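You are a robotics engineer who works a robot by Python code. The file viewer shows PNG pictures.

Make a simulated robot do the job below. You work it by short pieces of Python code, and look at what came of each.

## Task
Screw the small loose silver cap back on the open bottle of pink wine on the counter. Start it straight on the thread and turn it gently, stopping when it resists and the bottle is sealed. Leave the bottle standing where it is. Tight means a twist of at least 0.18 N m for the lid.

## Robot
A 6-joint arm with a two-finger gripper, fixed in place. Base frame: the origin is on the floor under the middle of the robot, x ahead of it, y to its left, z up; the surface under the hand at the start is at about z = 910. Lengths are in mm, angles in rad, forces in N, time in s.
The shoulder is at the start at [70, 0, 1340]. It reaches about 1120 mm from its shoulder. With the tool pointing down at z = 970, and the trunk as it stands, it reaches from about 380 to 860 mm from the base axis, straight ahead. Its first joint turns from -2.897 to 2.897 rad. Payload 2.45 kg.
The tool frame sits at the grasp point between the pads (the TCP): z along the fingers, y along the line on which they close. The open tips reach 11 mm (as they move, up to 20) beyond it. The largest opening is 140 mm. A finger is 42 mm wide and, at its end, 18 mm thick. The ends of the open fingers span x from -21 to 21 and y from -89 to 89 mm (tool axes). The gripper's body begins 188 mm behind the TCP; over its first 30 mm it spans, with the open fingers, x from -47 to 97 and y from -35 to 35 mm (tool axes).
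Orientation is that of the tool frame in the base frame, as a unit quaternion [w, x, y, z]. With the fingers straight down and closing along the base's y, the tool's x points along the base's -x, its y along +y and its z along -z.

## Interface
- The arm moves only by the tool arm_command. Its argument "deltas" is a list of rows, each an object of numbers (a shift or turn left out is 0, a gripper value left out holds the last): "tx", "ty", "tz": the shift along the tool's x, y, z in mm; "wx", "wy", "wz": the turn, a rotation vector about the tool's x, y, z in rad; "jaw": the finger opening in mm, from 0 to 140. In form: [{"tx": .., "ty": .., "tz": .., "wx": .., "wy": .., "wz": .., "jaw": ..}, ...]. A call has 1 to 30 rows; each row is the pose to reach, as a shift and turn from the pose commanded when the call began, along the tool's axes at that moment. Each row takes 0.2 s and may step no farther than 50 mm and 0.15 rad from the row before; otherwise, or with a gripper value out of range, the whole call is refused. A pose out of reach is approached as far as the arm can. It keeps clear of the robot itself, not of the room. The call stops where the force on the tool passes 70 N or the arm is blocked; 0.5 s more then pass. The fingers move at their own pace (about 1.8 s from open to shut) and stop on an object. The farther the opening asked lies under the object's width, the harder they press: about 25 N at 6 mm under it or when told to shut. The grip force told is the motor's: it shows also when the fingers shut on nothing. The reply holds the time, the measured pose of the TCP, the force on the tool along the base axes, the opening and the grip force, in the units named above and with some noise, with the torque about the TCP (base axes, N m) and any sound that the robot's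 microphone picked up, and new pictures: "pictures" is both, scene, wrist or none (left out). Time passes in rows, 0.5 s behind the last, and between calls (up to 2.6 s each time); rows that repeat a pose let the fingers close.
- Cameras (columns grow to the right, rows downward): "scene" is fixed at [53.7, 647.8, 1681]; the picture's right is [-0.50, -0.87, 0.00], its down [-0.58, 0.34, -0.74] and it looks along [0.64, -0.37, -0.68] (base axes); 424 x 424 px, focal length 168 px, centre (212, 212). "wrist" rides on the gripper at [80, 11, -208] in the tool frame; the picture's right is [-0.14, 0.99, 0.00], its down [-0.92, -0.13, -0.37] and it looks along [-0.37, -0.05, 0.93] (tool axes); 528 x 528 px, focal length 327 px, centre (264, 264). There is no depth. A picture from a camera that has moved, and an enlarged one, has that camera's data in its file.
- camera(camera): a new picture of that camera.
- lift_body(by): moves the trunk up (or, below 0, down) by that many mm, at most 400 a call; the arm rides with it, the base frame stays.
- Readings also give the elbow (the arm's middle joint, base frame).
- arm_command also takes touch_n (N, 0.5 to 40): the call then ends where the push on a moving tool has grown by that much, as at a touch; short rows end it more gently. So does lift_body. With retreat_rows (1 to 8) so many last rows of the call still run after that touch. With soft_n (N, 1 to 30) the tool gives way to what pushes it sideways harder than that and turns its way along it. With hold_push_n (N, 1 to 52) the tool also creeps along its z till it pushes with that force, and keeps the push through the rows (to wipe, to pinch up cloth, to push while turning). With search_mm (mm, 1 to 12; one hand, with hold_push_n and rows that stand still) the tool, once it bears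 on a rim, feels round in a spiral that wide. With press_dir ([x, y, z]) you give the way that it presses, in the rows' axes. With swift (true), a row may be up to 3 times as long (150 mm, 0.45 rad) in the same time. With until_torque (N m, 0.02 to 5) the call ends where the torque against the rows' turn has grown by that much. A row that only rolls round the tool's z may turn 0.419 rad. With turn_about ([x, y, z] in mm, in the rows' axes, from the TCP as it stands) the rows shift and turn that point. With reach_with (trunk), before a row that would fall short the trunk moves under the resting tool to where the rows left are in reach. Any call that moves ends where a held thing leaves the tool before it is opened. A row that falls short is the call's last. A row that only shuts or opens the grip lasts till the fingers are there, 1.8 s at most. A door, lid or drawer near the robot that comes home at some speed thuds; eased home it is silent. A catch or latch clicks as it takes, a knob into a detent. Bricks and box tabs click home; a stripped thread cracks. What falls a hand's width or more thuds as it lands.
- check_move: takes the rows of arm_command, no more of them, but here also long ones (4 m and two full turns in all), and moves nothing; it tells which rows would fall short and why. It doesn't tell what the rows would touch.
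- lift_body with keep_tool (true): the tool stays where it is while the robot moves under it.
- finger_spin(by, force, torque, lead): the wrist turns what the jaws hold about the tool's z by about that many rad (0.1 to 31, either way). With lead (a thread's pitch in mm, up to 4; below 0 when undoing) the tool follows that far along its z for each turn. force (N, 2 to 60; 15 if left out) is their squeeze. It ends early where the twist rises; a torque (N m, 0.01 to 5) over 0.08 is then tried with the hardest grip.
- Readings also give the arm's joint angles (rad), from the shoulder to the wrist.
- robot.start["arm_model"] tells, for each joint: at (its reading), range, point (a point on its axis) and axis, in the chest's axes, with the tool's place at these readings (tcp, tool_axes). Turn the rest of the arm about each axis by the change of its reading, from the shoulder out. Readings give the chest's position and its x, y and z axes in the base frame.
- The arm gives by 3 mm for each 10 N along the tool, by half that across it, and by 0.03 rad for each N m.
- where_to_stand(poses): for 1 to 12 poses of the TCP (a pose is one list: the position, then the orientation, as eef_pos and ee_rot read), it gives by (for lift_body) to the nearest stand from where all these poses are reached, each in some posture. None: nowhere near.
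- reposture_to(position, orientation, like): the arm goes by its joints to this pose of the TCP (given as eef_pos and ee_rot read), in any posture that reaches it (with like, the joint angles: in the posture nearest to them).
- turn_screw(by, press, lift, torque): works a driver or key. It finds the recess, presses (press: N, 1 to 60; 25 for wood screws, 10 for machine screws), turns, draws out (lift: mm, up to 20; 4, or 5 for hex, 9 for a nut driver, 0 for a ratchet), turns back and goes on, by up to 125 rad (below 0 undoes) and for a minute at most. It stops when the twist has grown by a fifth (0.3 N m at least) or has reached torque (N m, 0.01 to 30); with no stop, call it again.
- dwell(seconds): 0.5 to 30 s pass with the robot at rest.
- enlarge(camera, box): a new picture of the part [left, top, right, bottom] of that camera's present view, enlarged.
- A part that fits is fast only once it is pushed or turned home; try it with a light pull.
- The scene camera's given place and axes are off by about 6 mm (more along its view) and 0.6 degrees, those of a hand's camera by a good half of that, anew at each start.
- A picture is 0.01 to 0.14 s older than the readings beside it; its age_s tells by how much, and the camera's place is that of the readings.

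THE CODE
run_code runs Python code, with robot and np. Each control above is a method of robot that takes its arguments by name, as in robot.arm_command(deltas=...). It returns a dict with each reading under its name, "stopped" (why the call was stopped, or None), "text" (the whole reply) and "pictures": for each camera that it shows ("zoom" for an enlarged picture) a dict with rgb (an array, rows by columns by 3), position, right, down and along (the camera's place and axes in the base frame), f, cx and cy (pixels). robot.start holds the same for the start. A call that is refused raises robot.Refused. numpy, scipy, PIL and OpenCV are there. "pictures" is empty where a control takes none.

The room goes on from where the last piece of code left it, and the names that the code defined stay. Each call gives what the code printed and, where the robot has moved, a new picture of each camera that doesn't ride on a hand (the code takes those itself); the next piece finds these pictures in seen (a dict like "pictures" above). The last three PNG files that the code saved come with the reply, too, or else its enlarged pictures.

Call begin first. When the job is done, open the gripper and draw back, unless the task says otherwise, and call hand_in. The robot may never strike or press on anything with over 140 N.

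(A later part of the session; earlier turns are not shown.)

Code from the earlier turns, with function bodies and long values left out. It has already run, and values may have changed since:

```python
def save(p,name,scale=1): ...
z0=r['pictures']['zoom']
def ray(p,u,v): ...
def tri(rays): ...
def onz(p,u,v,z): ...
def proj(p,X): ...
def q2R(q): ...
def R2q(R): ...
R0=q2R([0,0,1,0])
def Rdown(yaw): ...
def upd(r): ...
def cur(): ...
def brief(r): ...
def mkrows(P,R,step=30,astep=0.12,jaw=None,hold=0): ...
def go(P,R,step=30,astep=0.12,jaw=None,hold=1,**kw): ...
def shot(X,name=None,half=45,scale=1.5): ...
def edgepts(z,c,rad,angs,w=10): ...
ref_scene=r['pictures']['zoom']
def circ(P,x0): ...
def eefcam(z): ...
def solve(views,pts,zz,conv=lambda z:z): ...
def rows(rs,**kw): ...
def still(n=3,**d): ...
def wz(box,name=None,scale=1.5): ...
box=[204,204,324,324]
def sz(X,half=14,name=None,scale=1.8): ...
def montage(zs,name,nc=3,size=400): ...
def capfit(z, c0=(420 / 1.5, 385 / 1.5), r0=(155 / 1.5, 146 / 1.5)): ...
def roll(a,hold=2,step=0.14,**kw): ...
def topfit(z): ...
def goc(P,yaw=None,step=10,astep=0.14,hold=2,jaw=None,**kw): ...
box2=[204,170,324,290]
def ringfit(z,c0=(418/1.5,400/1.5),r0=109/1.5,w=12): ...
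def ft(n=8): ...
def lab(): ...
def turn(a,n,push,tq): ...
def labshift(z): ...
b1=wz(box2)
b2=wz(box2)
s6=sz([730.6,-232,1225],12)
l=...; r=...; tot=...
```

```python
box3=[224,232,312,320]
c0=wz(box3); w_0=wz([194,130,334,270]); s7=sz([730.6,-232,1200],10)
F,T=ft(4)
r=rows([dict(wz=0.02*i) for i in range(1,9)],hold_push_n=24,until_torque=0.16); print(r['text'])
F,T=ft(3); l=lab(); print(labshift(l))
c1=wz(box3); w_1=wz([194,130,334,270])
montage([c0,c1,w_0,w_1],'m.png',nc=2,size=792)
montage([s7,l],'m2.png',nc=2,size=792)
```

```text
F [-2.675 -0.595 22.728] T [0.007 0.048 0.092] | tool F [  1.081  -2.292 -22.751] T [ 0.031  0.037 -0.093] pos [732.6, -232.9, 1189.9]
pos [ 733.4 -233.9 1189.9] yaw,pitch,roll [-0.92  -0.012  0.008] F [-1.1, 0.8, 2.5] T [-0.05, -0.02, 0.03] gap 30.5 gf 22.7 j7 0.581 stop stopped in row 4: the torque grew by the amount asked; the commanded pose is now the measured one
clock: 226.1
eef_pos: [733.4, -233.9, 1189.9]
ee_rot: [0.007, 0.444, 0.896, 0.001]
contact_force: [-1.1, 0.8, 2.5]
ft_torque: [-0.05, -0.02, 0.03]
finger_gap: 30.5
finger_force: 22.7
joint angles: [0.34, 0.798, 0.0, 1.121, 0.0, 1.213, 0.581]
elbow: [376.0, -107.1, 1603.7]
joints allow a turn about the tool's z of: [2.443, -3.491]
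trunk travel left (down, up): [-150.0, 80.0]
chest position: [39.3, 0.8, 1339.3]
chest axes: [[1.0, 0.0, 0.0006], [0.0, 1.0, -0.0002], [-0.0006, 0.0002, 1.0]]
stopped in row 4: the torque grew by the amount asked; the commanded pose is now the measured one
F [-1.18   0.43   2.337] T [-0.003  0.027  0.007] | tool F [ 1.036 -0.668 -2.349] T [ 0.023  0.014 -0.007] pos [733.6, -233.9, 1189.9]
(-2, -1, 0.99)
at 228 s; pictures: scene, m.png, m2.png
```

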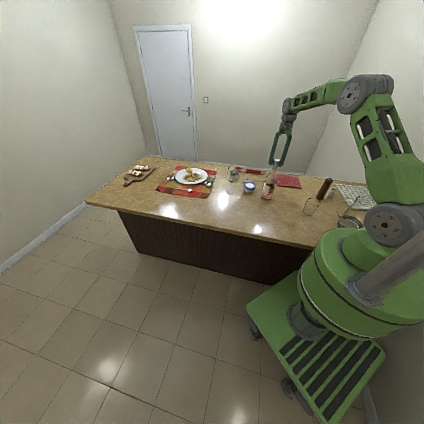

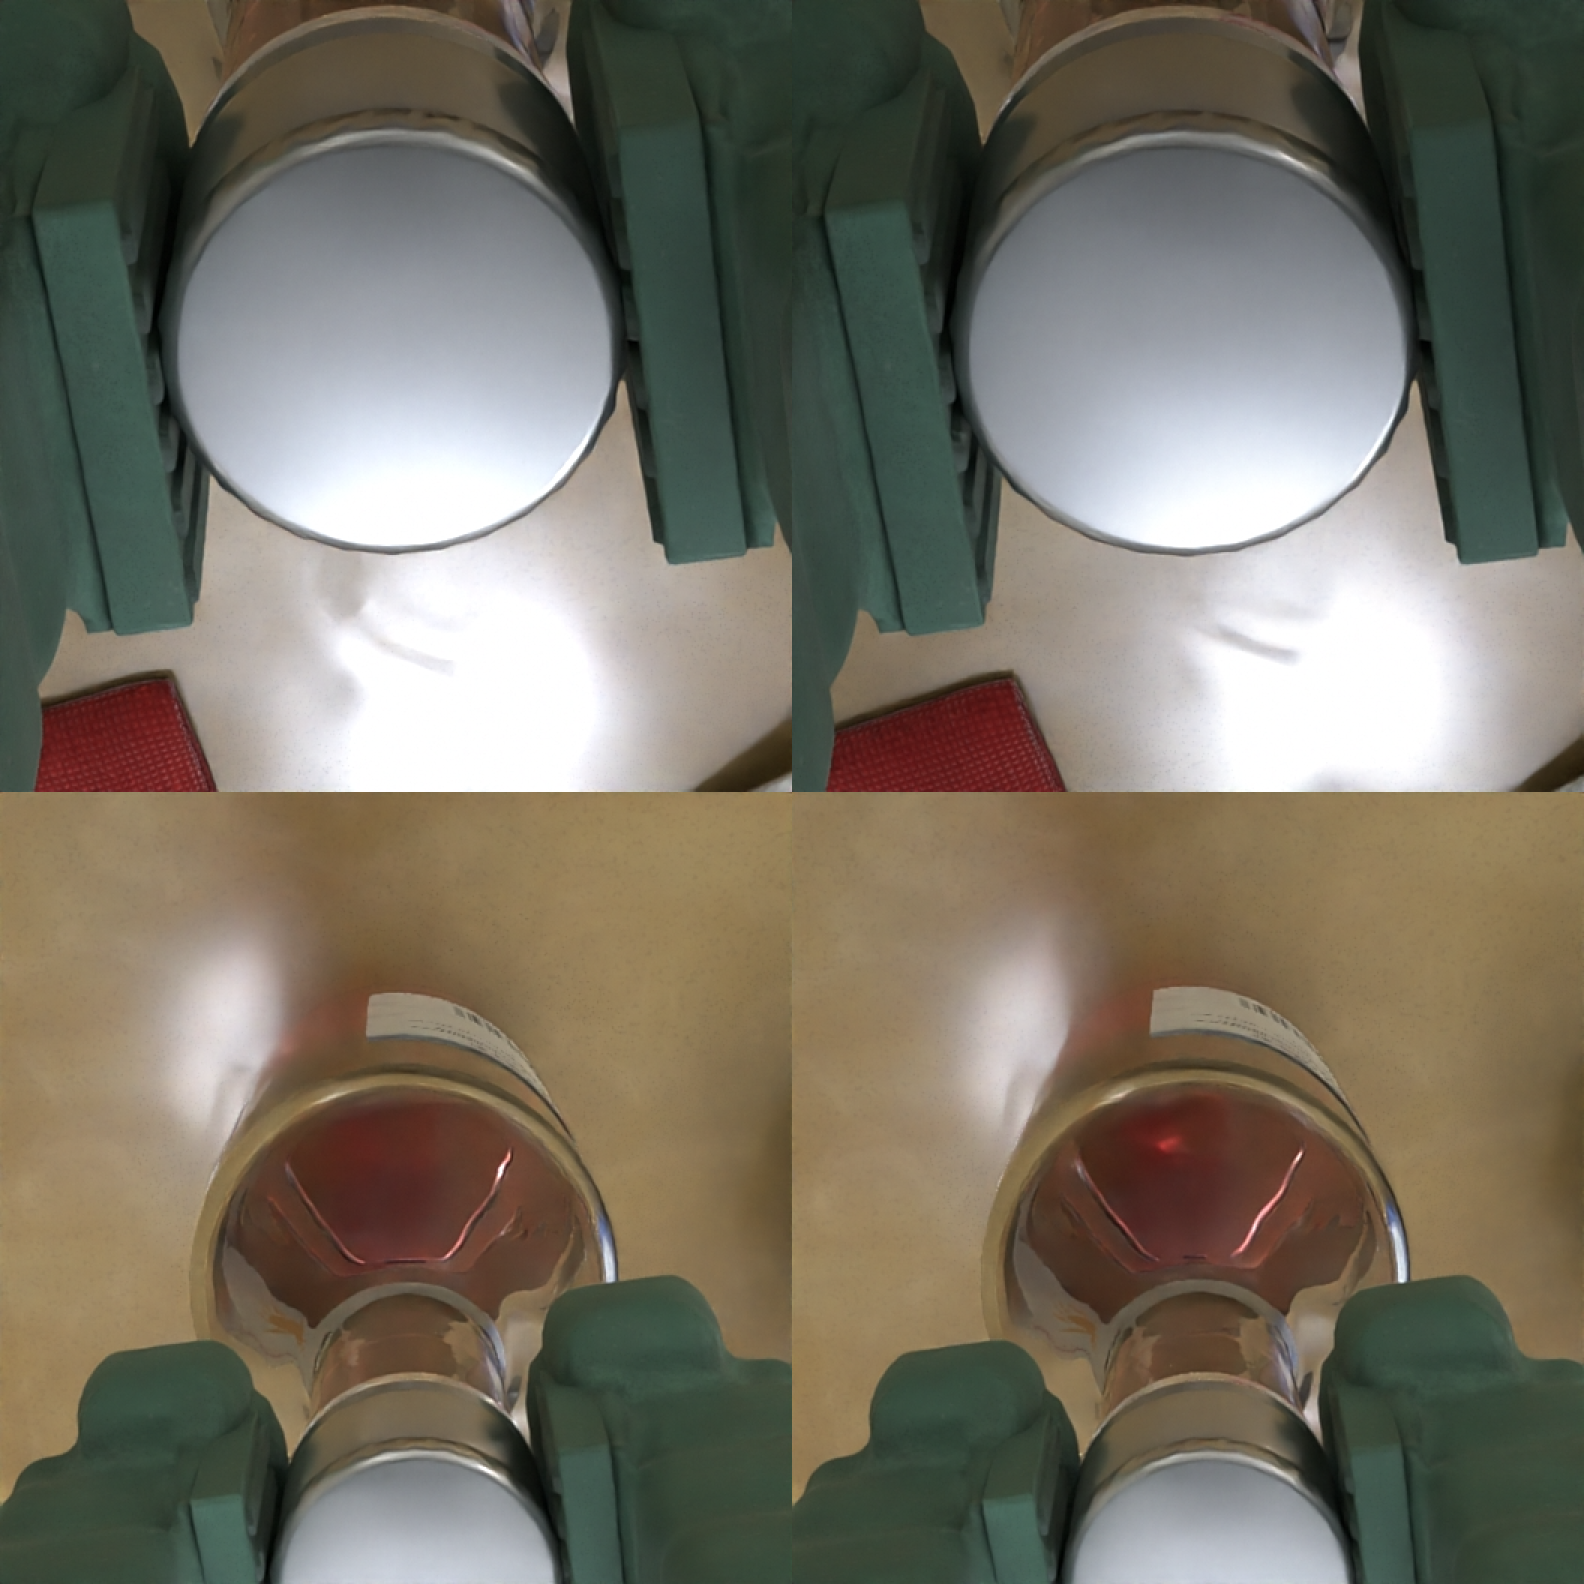

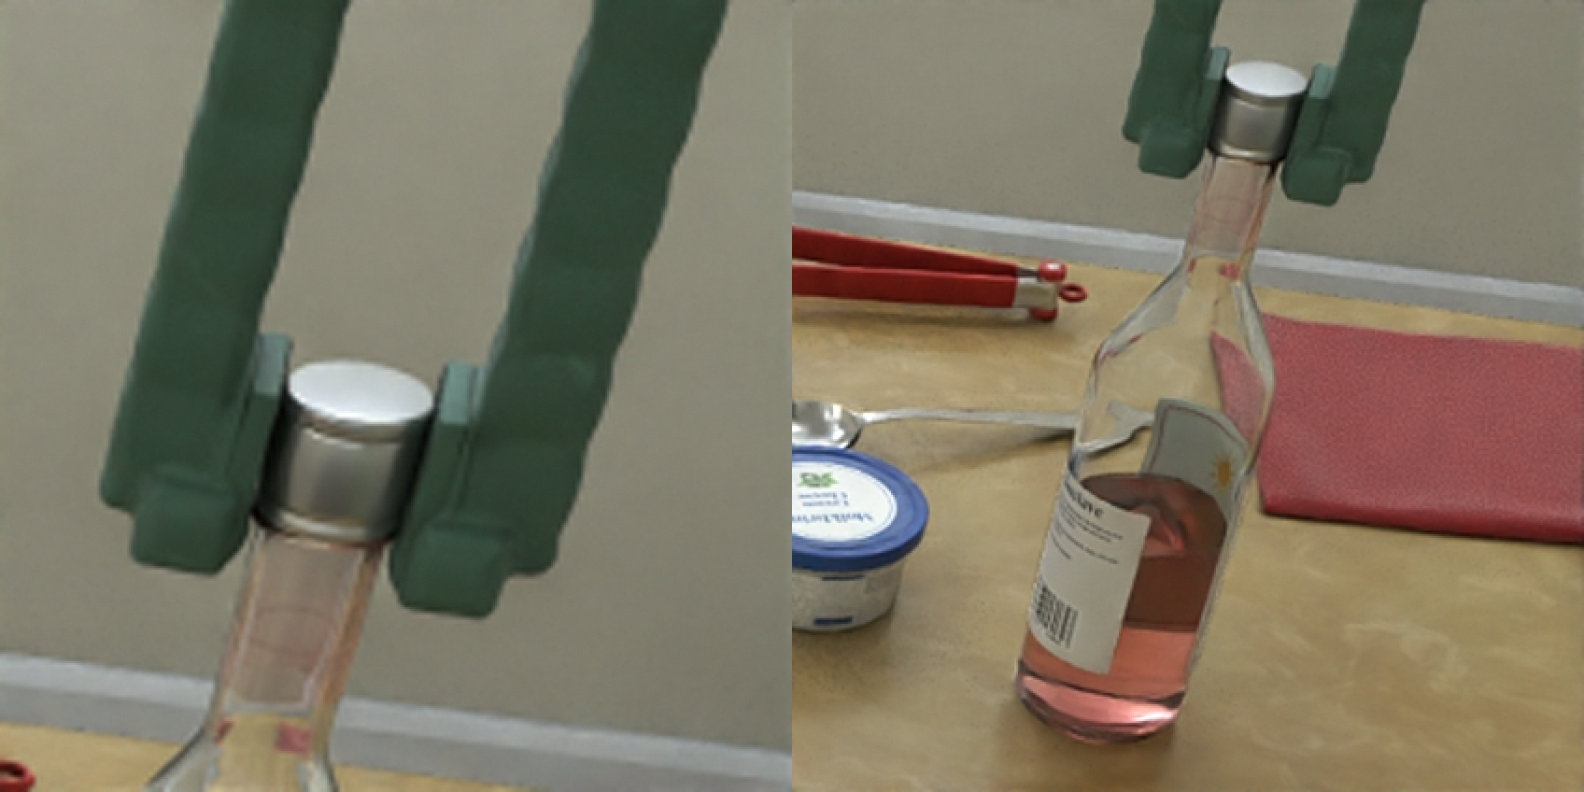

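```python
rows(still(4,jaw=44))
p0,Rc=cur()
yaw=(Rc*R0.inv()).as_euler('ZYX')[0]
w=(Rc.inv()*Rdown(yaw)).as_rotvec(); print(w)
rows(still(3,tz=-3.5,wx=float(w[0]),wy=float(w[1])))
d0=wz(box); s8=sz([730.6,-232,1200],10)
print(topfit(d0))
roll(-np.pi/2); d1=wz(box); 
roll(np.pi/2); d2=wz(box)
for z in (d1,d2):
    try: print(topfit(z))
    except Exception as e: print(e)
montage([d0,d1,d2,s8],'m.png',nc=2,size=792)
```

```text
pos [ 733.4 -234.  1188.7] yaw,pitch,roll [-0.92  -0.009  0.004] F [0.1, -0.1, -0.3] T [0.0, -0.02, 0.01] gap 44.4 gf 0.0 j7 0.581 stop None
[0.004 0.009 0.   ]
pos [ 733.2 -233.3 1191.3] yaw,pitch,roll [-0.92  -0.003  0.004] F [0.1, 0.2, -0.2] T [0.0, 0.0, 0.0] gap 44.4 gf 0.0 j7 0.579 stop None
[455.601 534.073 302.616 599.579]
pos [ 733.6 -234.5 1192.2] yaw,pitch,roll [ 0.652 -0.003  0.008] F [-0.5, 0.2, 0.1] T [-0.06, -0.01, 0.01] gap 44.4 gf 0.0 j7 -0.995 stop None
pos [ 731.8 -235.1 1191.4] yaw,pitch,roll [-0.925  0.     0.   ] F [-0.3, 0.6, -1.2] T [0.01, 0.0, 0.02] gap 44.4 gf 0.0 j7 0.585 stop None
[403.844 508.025 300.688 517.247]
[463.214 538.916 299.492 592.07 ]
at 236 s; pictures: scene, m.png
```

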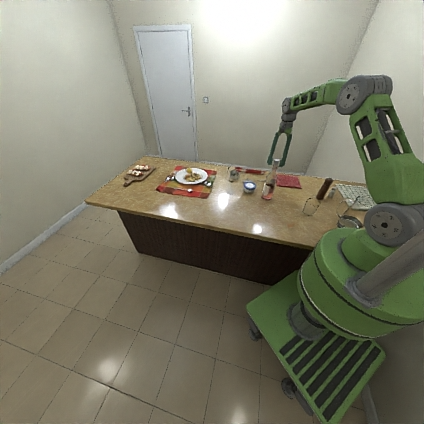

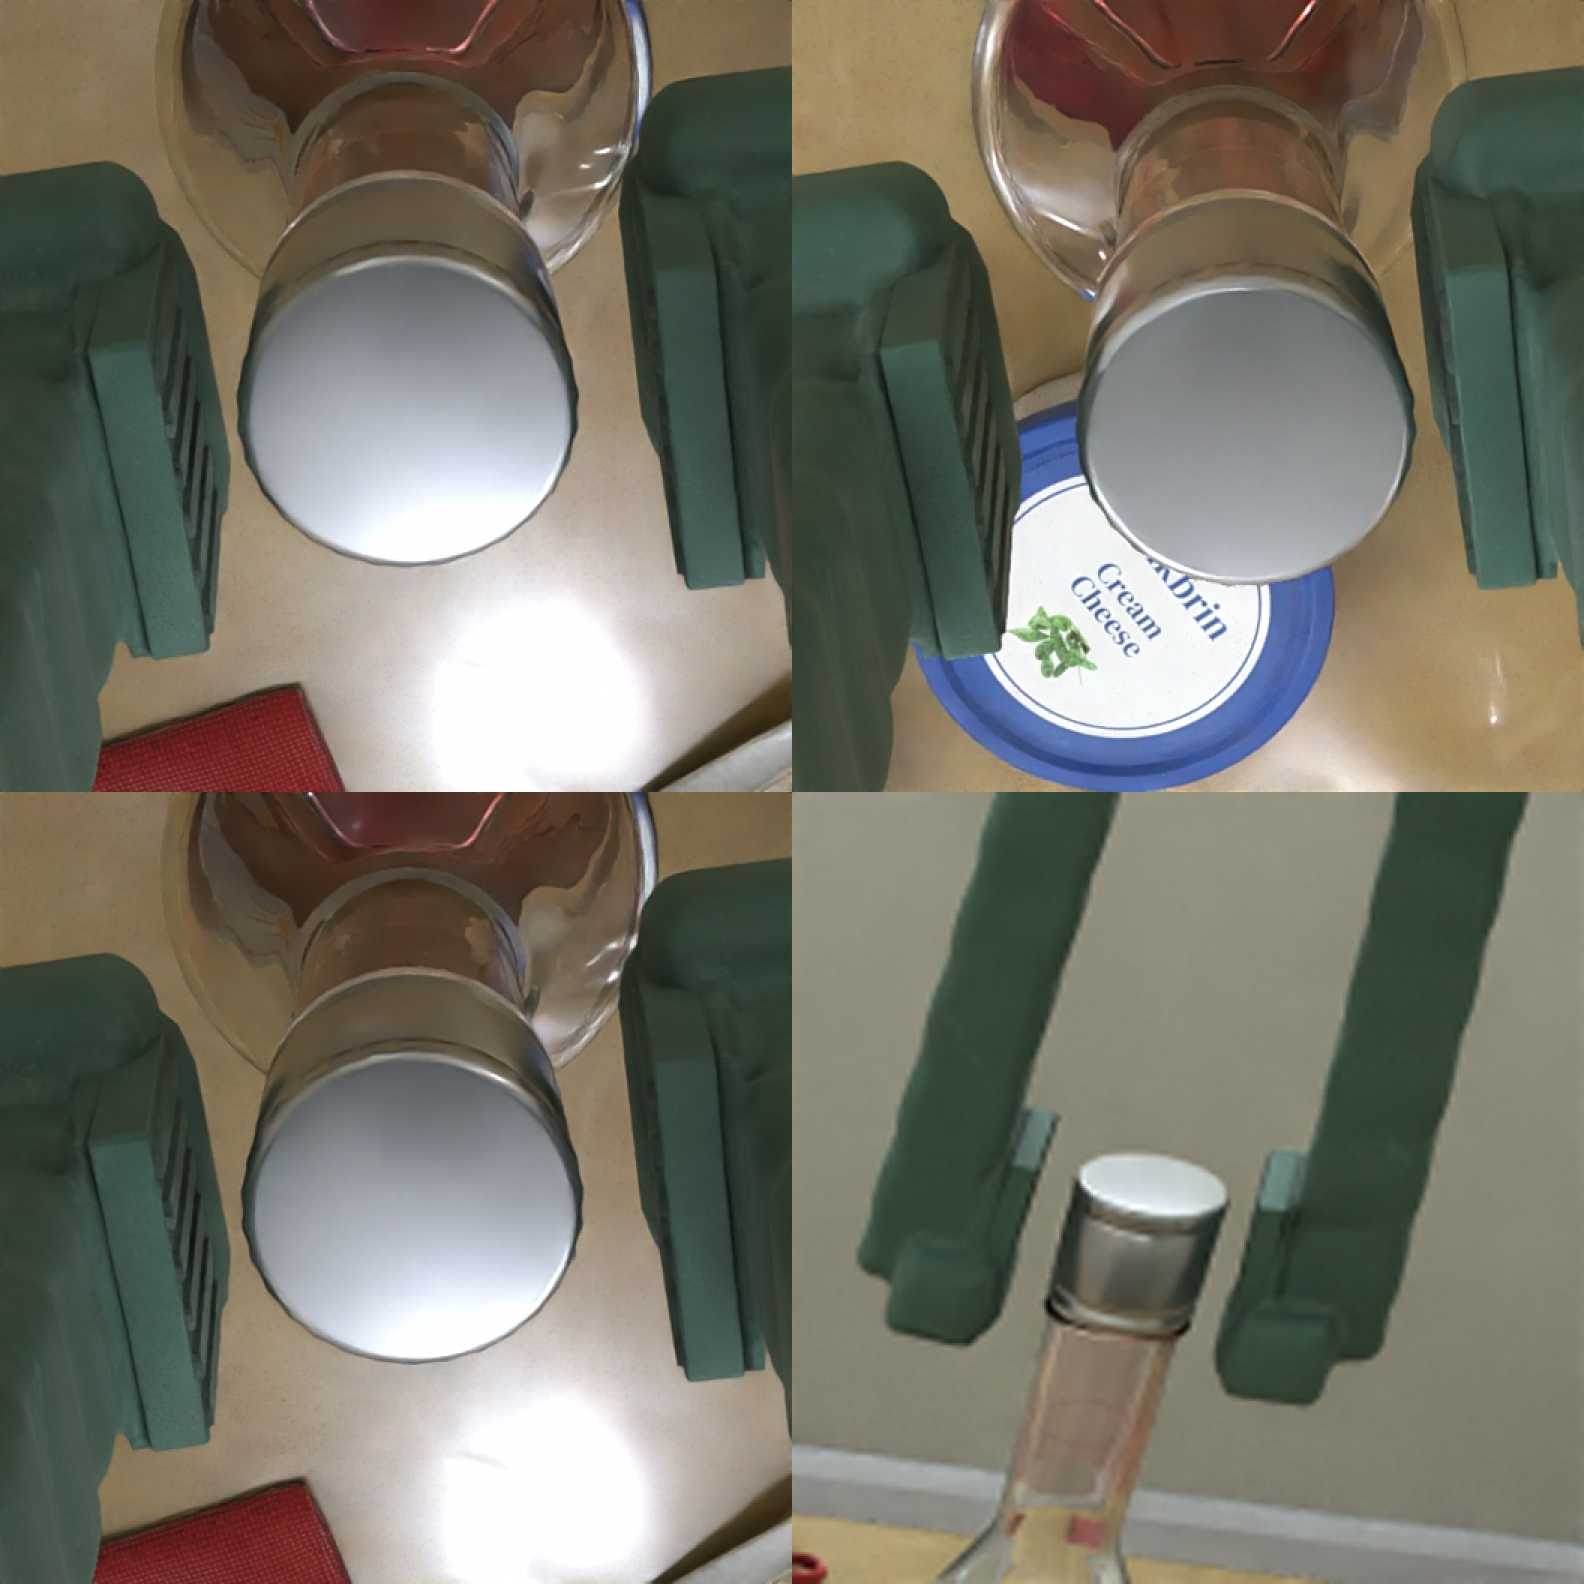

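```python
rows(still(3,tx=3.1,ty=-0.4))
e0=wz(box)
rows(still(4,jaw=20))
ft(3)
rows(still(8),hold_push_n=26); F,T=ft(3)
c0=wz(box3); w_0=wz([194,130,334,270]); y0=(cur()[1]*R0.inv()).as_euler('ZYX')[0]
r=rows([dict(wz=0.015*i) for i in range(1,17)],hold_push_n=26,until_torque=float(np.clip(0.3-T[2],0.2,0.36))); print(r['text'])
print('turned',y0-(cur()[1]*R0.inv()).as_euler('ZYX')[0])
F,T=ft(3); l=lab(); print(labshift(l))
c1=wz(box3); w_1=wz([194,130,334,270])
montage([c0,c1,w_0,w_1],'m.png',nc=2,size=792)
montage([e0,l],'m2.png',nc=2,size=792)
```

```text
pos [ 731.4 -230.  1191.5] yaw,pitch,roll [-0.92  0.    0.  ] F [-0.7, -0.3, 0.2] T [0.03, 0.02, 0.02] gap 44.4 gf 0.0 j7 0.585 stop None
pos [ 731.2 -230.1 1191.6] yaw,pitch,roll [-0.92  0.    0.  ] F [0.1, -0.5, -0.1] T [-0.02, -0.02, -0.03] gap 30.4 gf 24.8 j7 0.585 stop None
F [-0.653 -0.843 -0.137] T [-0.007  0.007 -0.013] | tool F [-0.275 -1.031  0.137] T [ 0.009 -0.001  0.013] pos [731.2, -230.1, 1191.6]
pos [ 731.3 -230.5 1191.4] yaw,pitch,roll [-0.922 -0.009  0.004] F [-3.1, 1.1, 26.2] T [-0.07, 0.06, 0.01] gap 30.4 gf 24.2 j7 0.585 stop None
F [-2.237  0.627 25.657] T [-0.007  0.053  0.013] | tool F [  1.621  -1.289 -25.678] T [ 0.046  0.027 -0.014] pos [731.3, -230.5, 1191.4]
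pos [ 731.9 -232.7 1188.6] yaw,pitch,roll [-1.091 -0.006  0.006] F [-0.5, 0.8, 2.0] T [-0.07, 0.03, 0.0] gap 30.7 gf 24.8 j7 0.756 stop stopped in row 14: the torque grew by the amount asked; the commanded pose is now the measured one
clock: 248.1
eef_pos: [731.9, -232.7, 1188.6]
ee_rot: [0.004, 0.519, 0.855, 0.001]
contact_force: [-0.5, 0.8, 2.0]
ft_torque: [-0.07, 0.03, 0.0]
finger_gap: 30.7
finger_force: 24.8
joint angles: [0.337, 0.798, 0.0, 1.121, -0.002, 1.216, 0.756]
elbow: [377.5, -110.0, 1602.7]
joints allow a turn about the tool's z of: [2.269, -3.665]
trunk travel left (down, up): [-150.0, 80.0]
chest position: [38.5, -0.2, 1339.7]
chest axes: [[1.0, 0.0, 0.0006], [0.0, 1.0, -0.0002], [-0.0006, 0.0002, 1.0]]
stopped in row 14: the torque grew by the amount asked; the commanded pose is now the measured one
turned 0.16919316172848298
F [-1.273  0.173  2.803] T [-0.047  0.107  0.027] | tool F [ 0.717 -1.035 -2.815] T [ 0.116  0.008 -0.028] pos [732.0, -232.7, 1188.7]
(-5, -1, 0.98)
at 250 s; pictures: scene, m.png, m2.png
```

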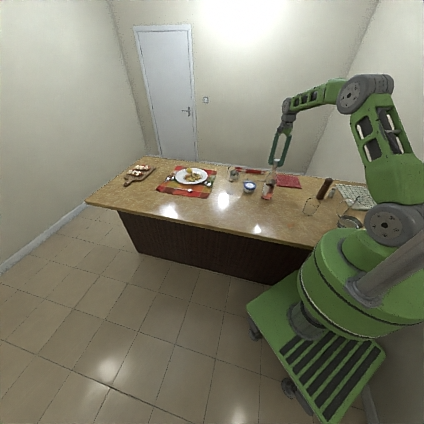

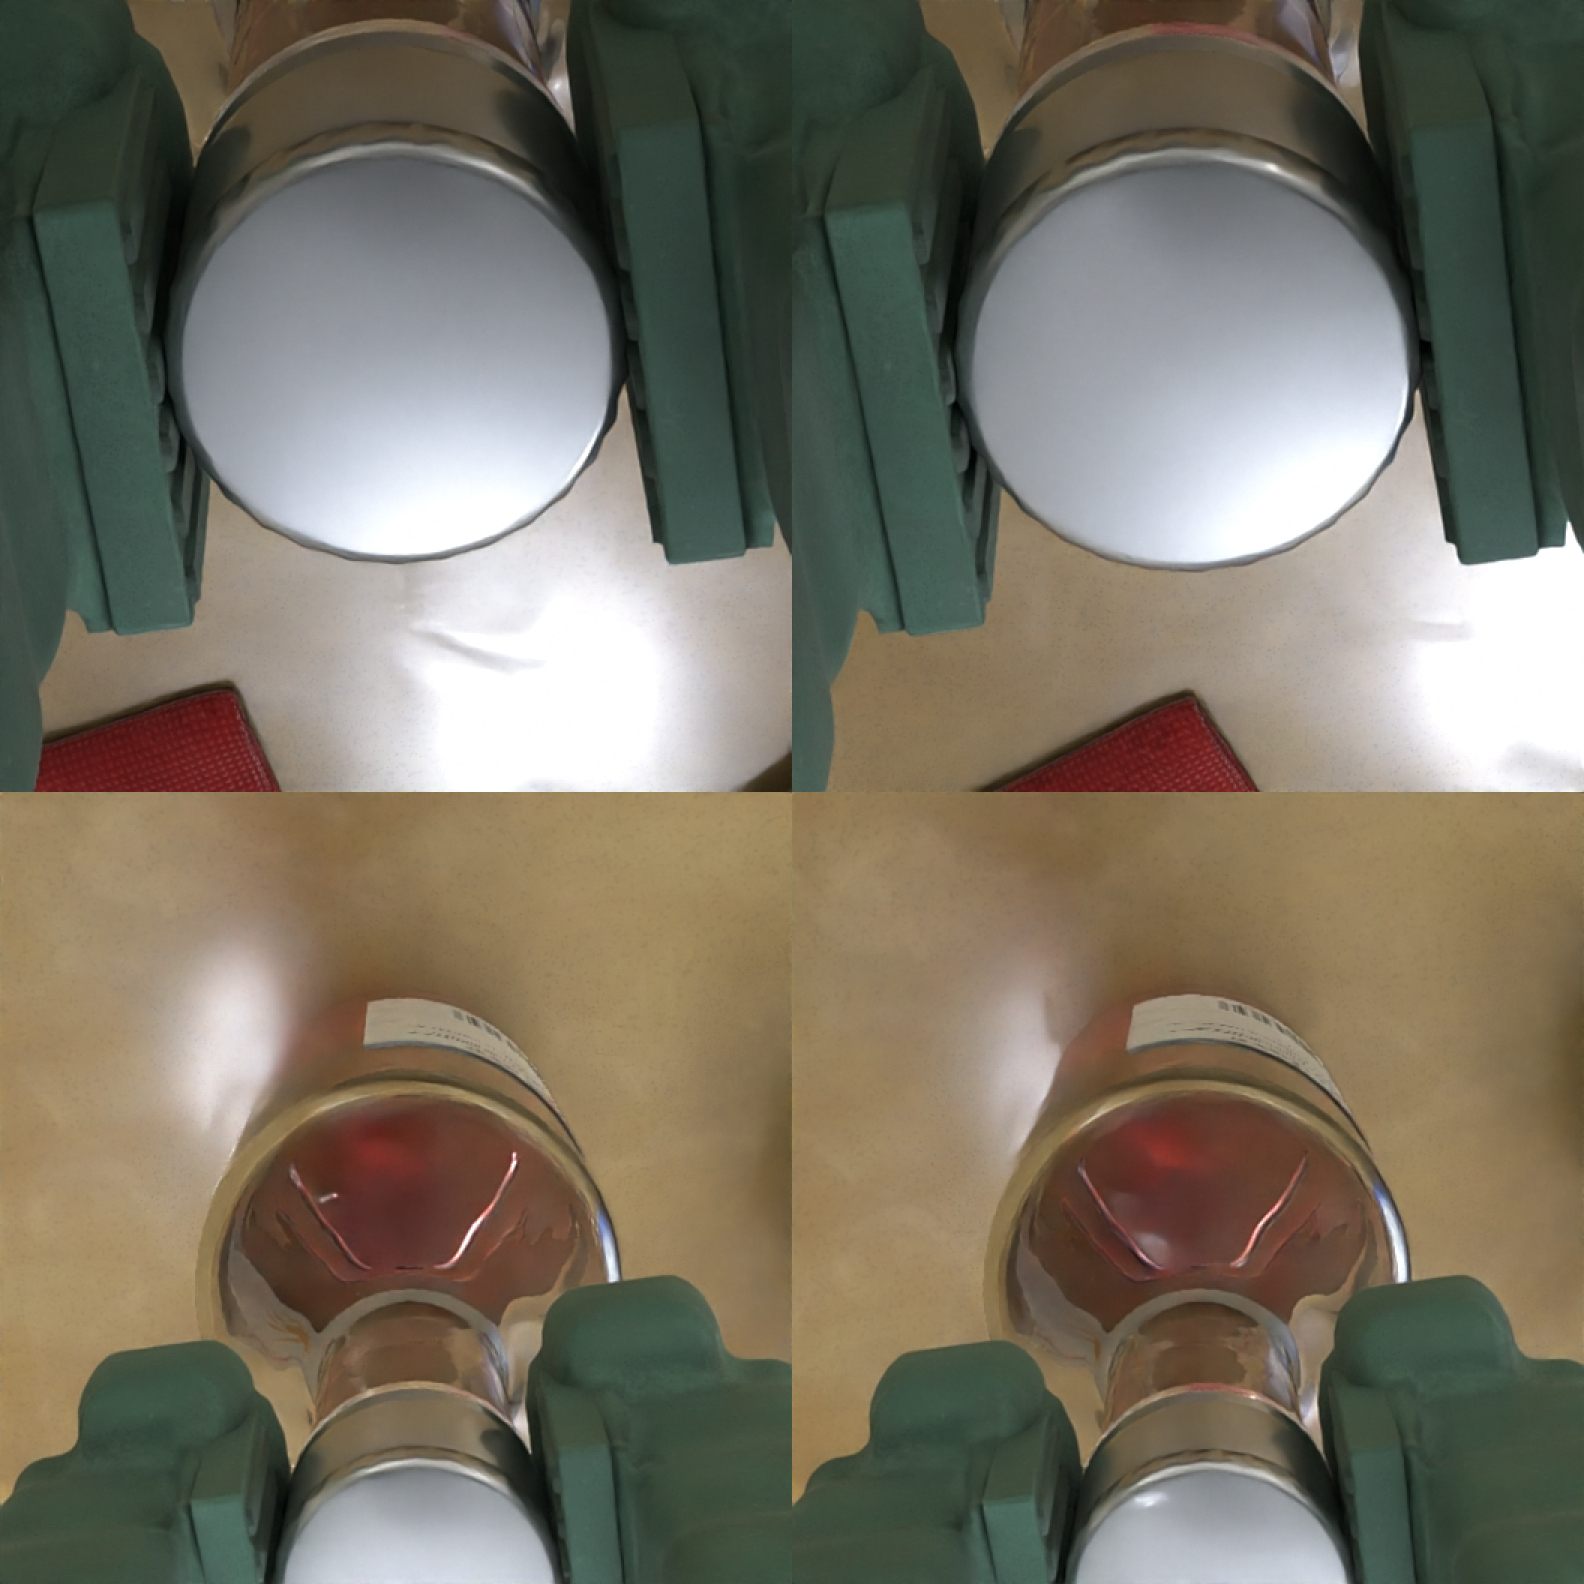

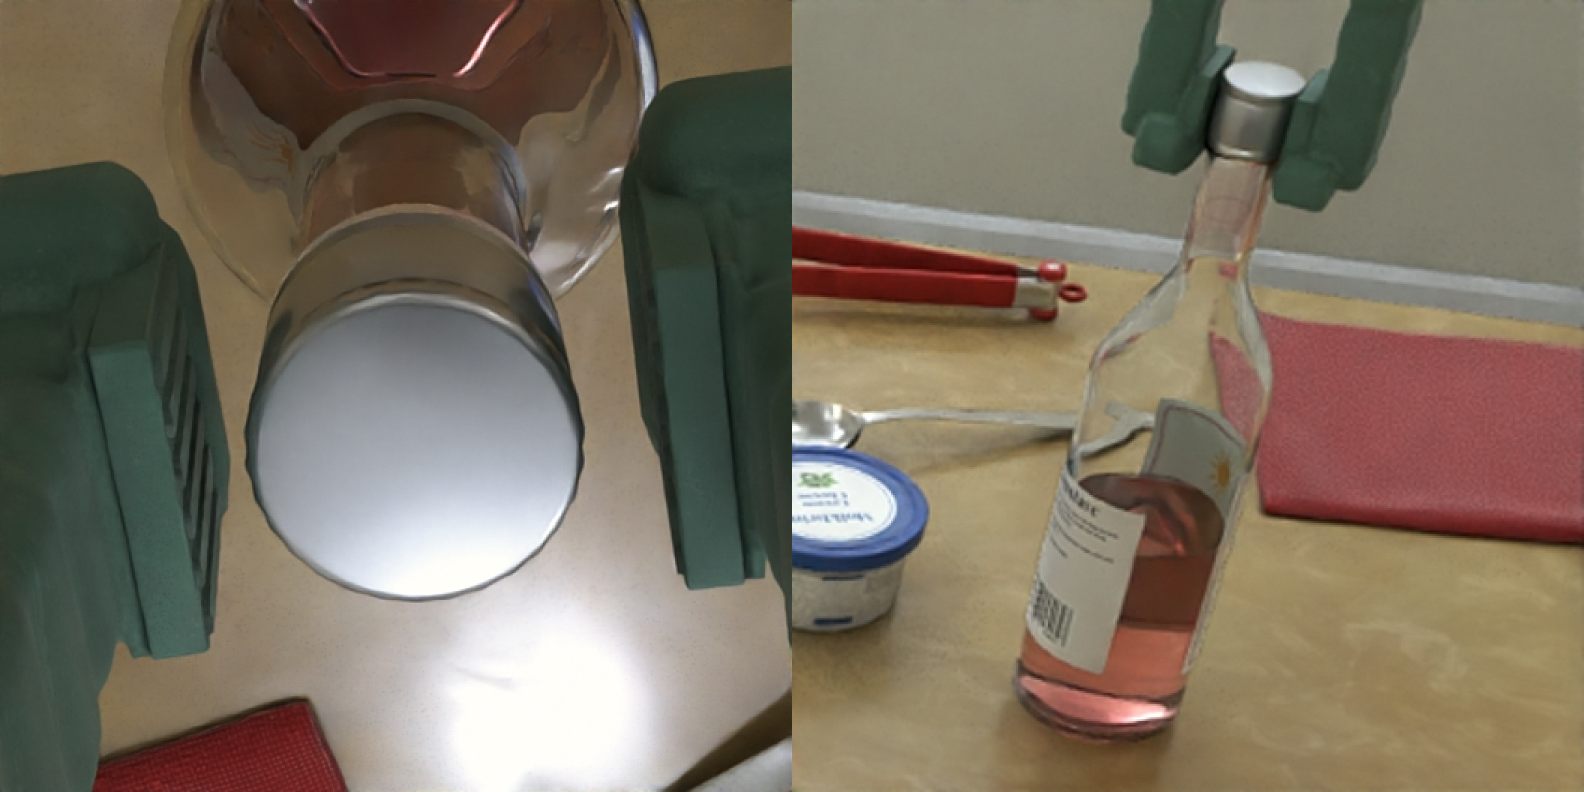

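```python
rows(still(4,jaw=46))
p0,Rc=cur()
yaw=(Rc*R0.inv()).as_euler('ZYX')[0]
w=(Rc.inv()*Rdown(yaw)).as_rotvec(); print(w)
rows([dict(tz=-5*i,wx=float(w[0]),wy=float(w[1])) for i in range(1,5)]+still(2,tz=-20,wx=float(w[0]),wy=float(w[1])))
d0=wz(box); s8=sz([730.6,-232,1205],10)
montage([d0,s8],'m.png',nc=2,size=792)
```

```text
pos [ 733.1 -232.2 1188.6] yaw,pitch,roll [-1.091 -0.009  0.005] F [-0.5, 0.5, 0.6] T [-0.01, 0.02, 0.0] gap 45.5 gf 0.1 j7 0.756 stop None
[0.005 0.009 0.   ]
pos [ 733.  -233.1 1208.1] yaw,pitch,roll [-1.089  0.     0.   ] F [0.1, -0.2, 0.2] T [0.01, -0.02, 0.0] gap 45.5 gf 0.1 j7 0.754 stop None
at 252 s; pictures: scene, m.png
```

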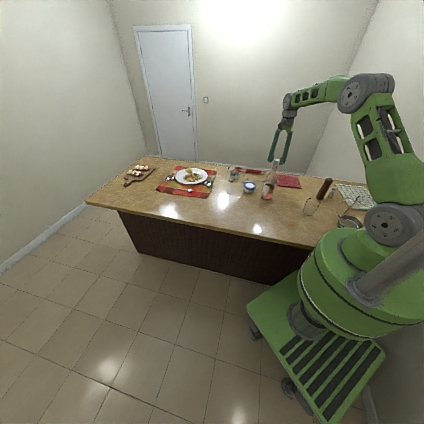

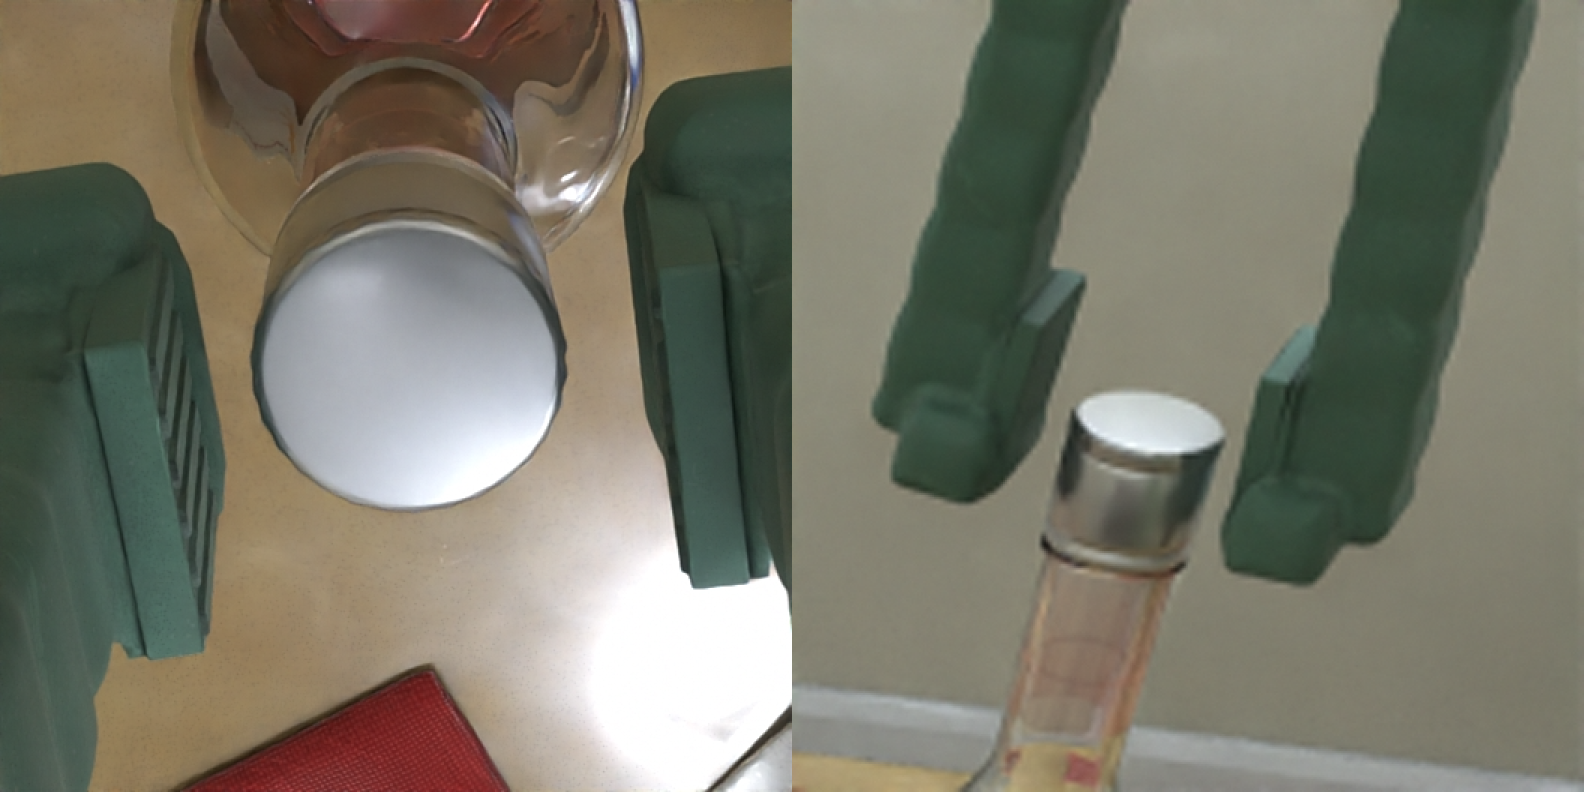

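```python
rows(still(3,tx=2.0,ty=-1.0,tz=-2.0))
rows(still(4,jaw=20))
rows(still(6),hold_push_n=13); F,T=ft(3)
box4=[224,217,312,305]
c0=wz(box4); w_0=wz([194,130,334,270]); y0=(cur()[1]*R0.inv()).as_euler('ZYX')[0]
r=rows([dict(wz=0.015*i) for i in range(1,9)],hold_push_n=13,until_torque=float(np.clip(0.22-T[2],0.15,0.28))); print(r['text'])
print('turned',y0-(cur()[1]*R0.inv()).as_euler('ZYX')[0])
F,T=ft(3); l=lab(); print(labshift(l))
c1=wz(box4); w_1=wz([194,130,334,270])
montage([c0,c1,w_0,w_1],'m.png',nc=2,size=792)
montage([sz([730.6,-232,1205],10),l],'m2.png',nc=2,size=792)
```

```text
pos [ 733.2 -232.1 1210.5] yaw,pitch,roll [-1.089  0.     0.   ] F [0.6, -0.6, 0.4] T [-0.02, 0.01, 0.01] gap 45.5 gf 0.1 j7 0.756 stop None
pos [ 733.  -232.1 1210.6] yaw,pitch,roll [-1.089  0.001 -0.003] F [-1.2, -1.1, 0.6] T [-0.04, 0.0, 0.01] gap 32.3 gf 25.1 j7 0.756 stop None
pos [ 732.  -231.  1210.4] yaw,pitch,roll [-1.091 -0.003  0.002] F [-2.9, -0.1, 12.6] T [0.01, 0.03, -0.03] gap 32.3 gf 24.9 j7 0.754 stop None
F [-1.307 -0.353 12.687] T [-0.007  0.017  0.007] | tool F [  0.246  -1.296 -12.69 ] T [ 0.018  0.002 -0.007] pos [732.1, -231.0, 1210.4]
pos [ 732.2 -230.6 1211.5] yaw,pitch,roll [-1.198 -0.002  0.004] F [0.2, 1.9, 12.5] T [0.0, -0.01, 0.14] gap 32.8 gf 24.9 j7 0.862 stop None
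clock: 260.3
eef_pos: [732.2, -230.6, 1211.5]
ee_rot: [0.002, 0.564, 0.826, 0.001]
contact_force: [0.2, 1.9, 12.5]
ft_torque: [0.0, -0.01, 0.14]
finger_gap: 32.8
finger_force: 24.9
joint angles: [0.337, 0.785, 0.0, 1.087, 0.002, 1.265, 0.862]
elbow: [373.1, -102.6, 1606.6]
joints allow a turn about the tool's z of: [2.094, -3.84]
trunk travel left (down, up): [-150.0, 80.0]
chest position: [39.6, 1.5, 1340.7]
chest axes: [[1.0, 0.0, 0.0007], [0.0, 1.0, -0.0003], [-0.0007, 0.0003, 1.0]]
turned 0.10706326989750803
F [ 0.067  1.46  12.137] T [-0.007 -0.01   0.09 ] | tool F [  1.354   0.604 -12.134] T [-0.007 -0.01  -0.09 ] pos [732.3, -230.8, 1211.4]
(-12, -1, 0.96)
at 262 s; pictures: scene, m.png, m2.png
```

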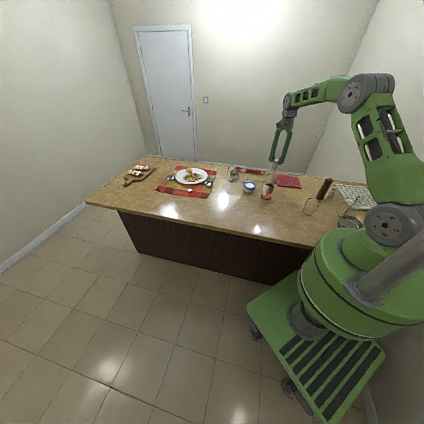

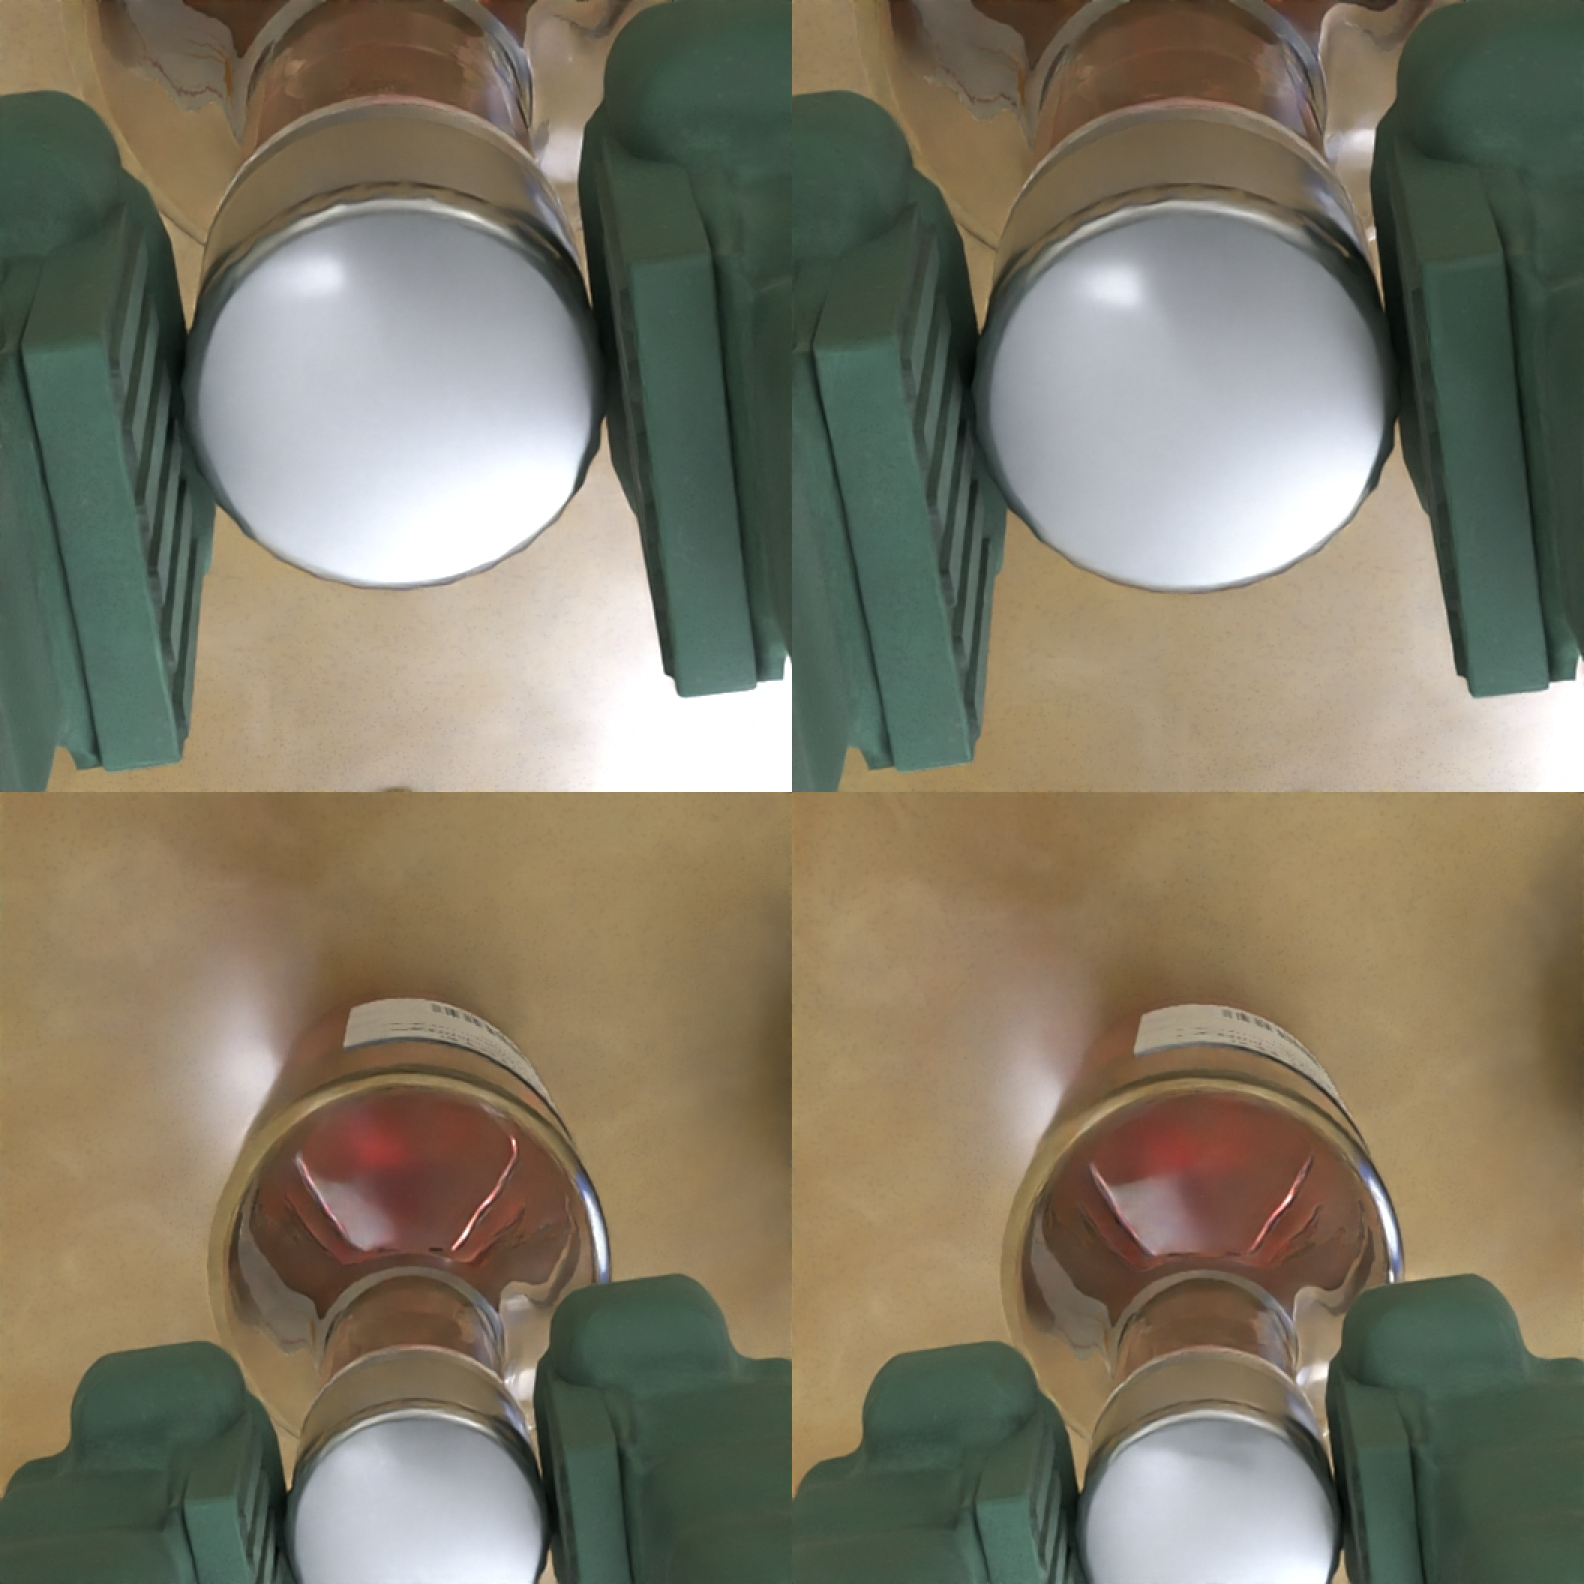

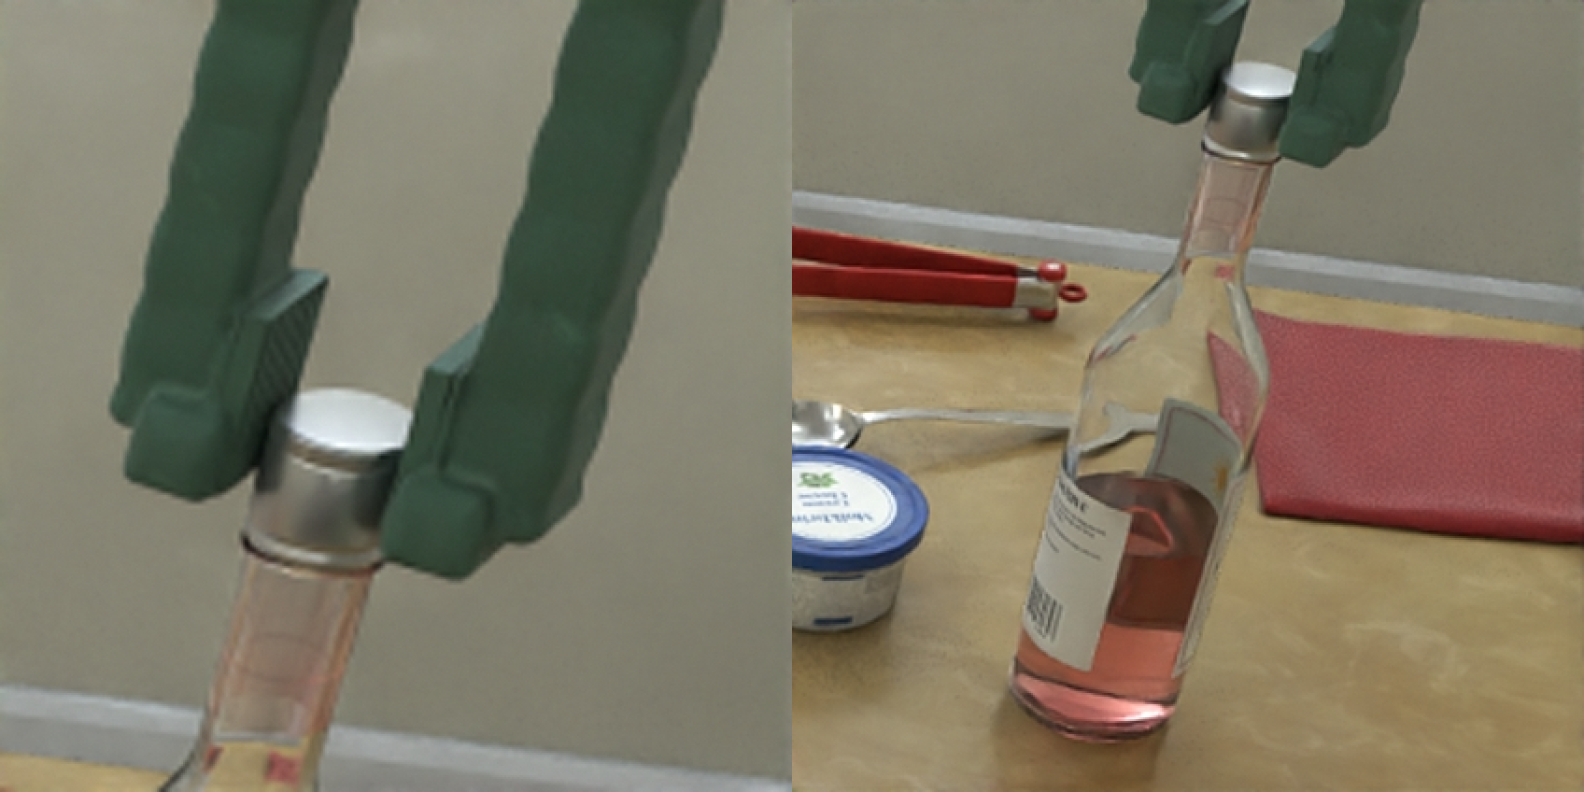

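```python
rows(still(3,tz=-3.0)); ft(2)
rows(still(5,jaw=70))
rows([dict(tz=-10*i) for i in range(1,13)]+still(1,tz=-120))
p0,Rc=cur()
go([620,-150,1380],Rdown(-0.5),step=15,jaw=140,hold=2)
r=upd(robot.dwell(seconds=2)); print(r['text'])
l=lab(); print(labshift(l))
s9=sz([730.6,-232,1195],9)
p,z=shot([731,-231,1190],half=44)
montage([ref_scene,l,s9,z],'m.png',nc=2,size=700)
zz=robot.enlarge(camera='scene',box=[220,145,300,225])['pictures']['zoom']
montage([z0,zz],'m2.png',nc=2,size=700)
```

```text
pos [ 732.  -230.8 1211.5] yaw,pitch,roll [-1.205  0.001  0.004] F [1.4, -0.4, 6.7] T [0.01, -0.08, 0.03] gap 32.8 gf 24.2 j7 0.867 stop None
F [1.755 0.885 7.055] T [ 0.015 -0.095  0.04 ] | tool F [ 0.223  1.99  -7.045] T [-0.094 -0.02  -0.04 ] pos [732.1, -230.8, 1211.5]
pos [ 732.3 -230.6 1211.4] yaw,pitch,roll [-1.205  0.003  0.005] F [0.5, 0.4, 0.4] T [-0.01, -0.02, 0.02] gap 70.3 gf 0.1 j7 0.867 stop None
pos [ 731.6 -232.5 1325.3] yaw,pitch,roll [-1.205  0.002  0.006] F [1.0, 0.0, 0.2] T [0.02, 0.0, 0.03] gap 70.3 gf 0.0 j7 0.866 stop None
pos [ 621.7 -148.6 1381.7] yaw,pitch,roll [-0.505  0.006 -0.002] F [0.9, 0.3, 0.1] T [0.0, -0.01, 0.0] gap 140.3 gf 0.1 j7 0.243 stop None
clock: 273.6
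eef_pos: [621.4, -148.5, 1382.0]
ee_rot: [-0.003, 0.25, 0.968, 0.0]
contact_force: [-0.5, 0.2, 0.2]
mean force: [0.02, -0.11, 0.07]
ft_torque: [0.01, 0.02, 0.01]
finger_gap: 140.3
finger_force: 0.1
joint angles: [0.264, 0.368, 0.0, 1.337, 0.0, 1.443, 0.243]
elbow: [246.7, -47.3, 1714.2]
trunk travel left (down, up): [-150.0, 80.0]
chest position: [39.5, 0.0, 1339.5]
chest axes: [[1.0, 0.0, 0.0], [0.0, 1.0, 0.0], [0.0, 0.0, 1.0]]
(-12, -2, 0.96)
at 274 s; pictures: scene, m.png, m2.png
```

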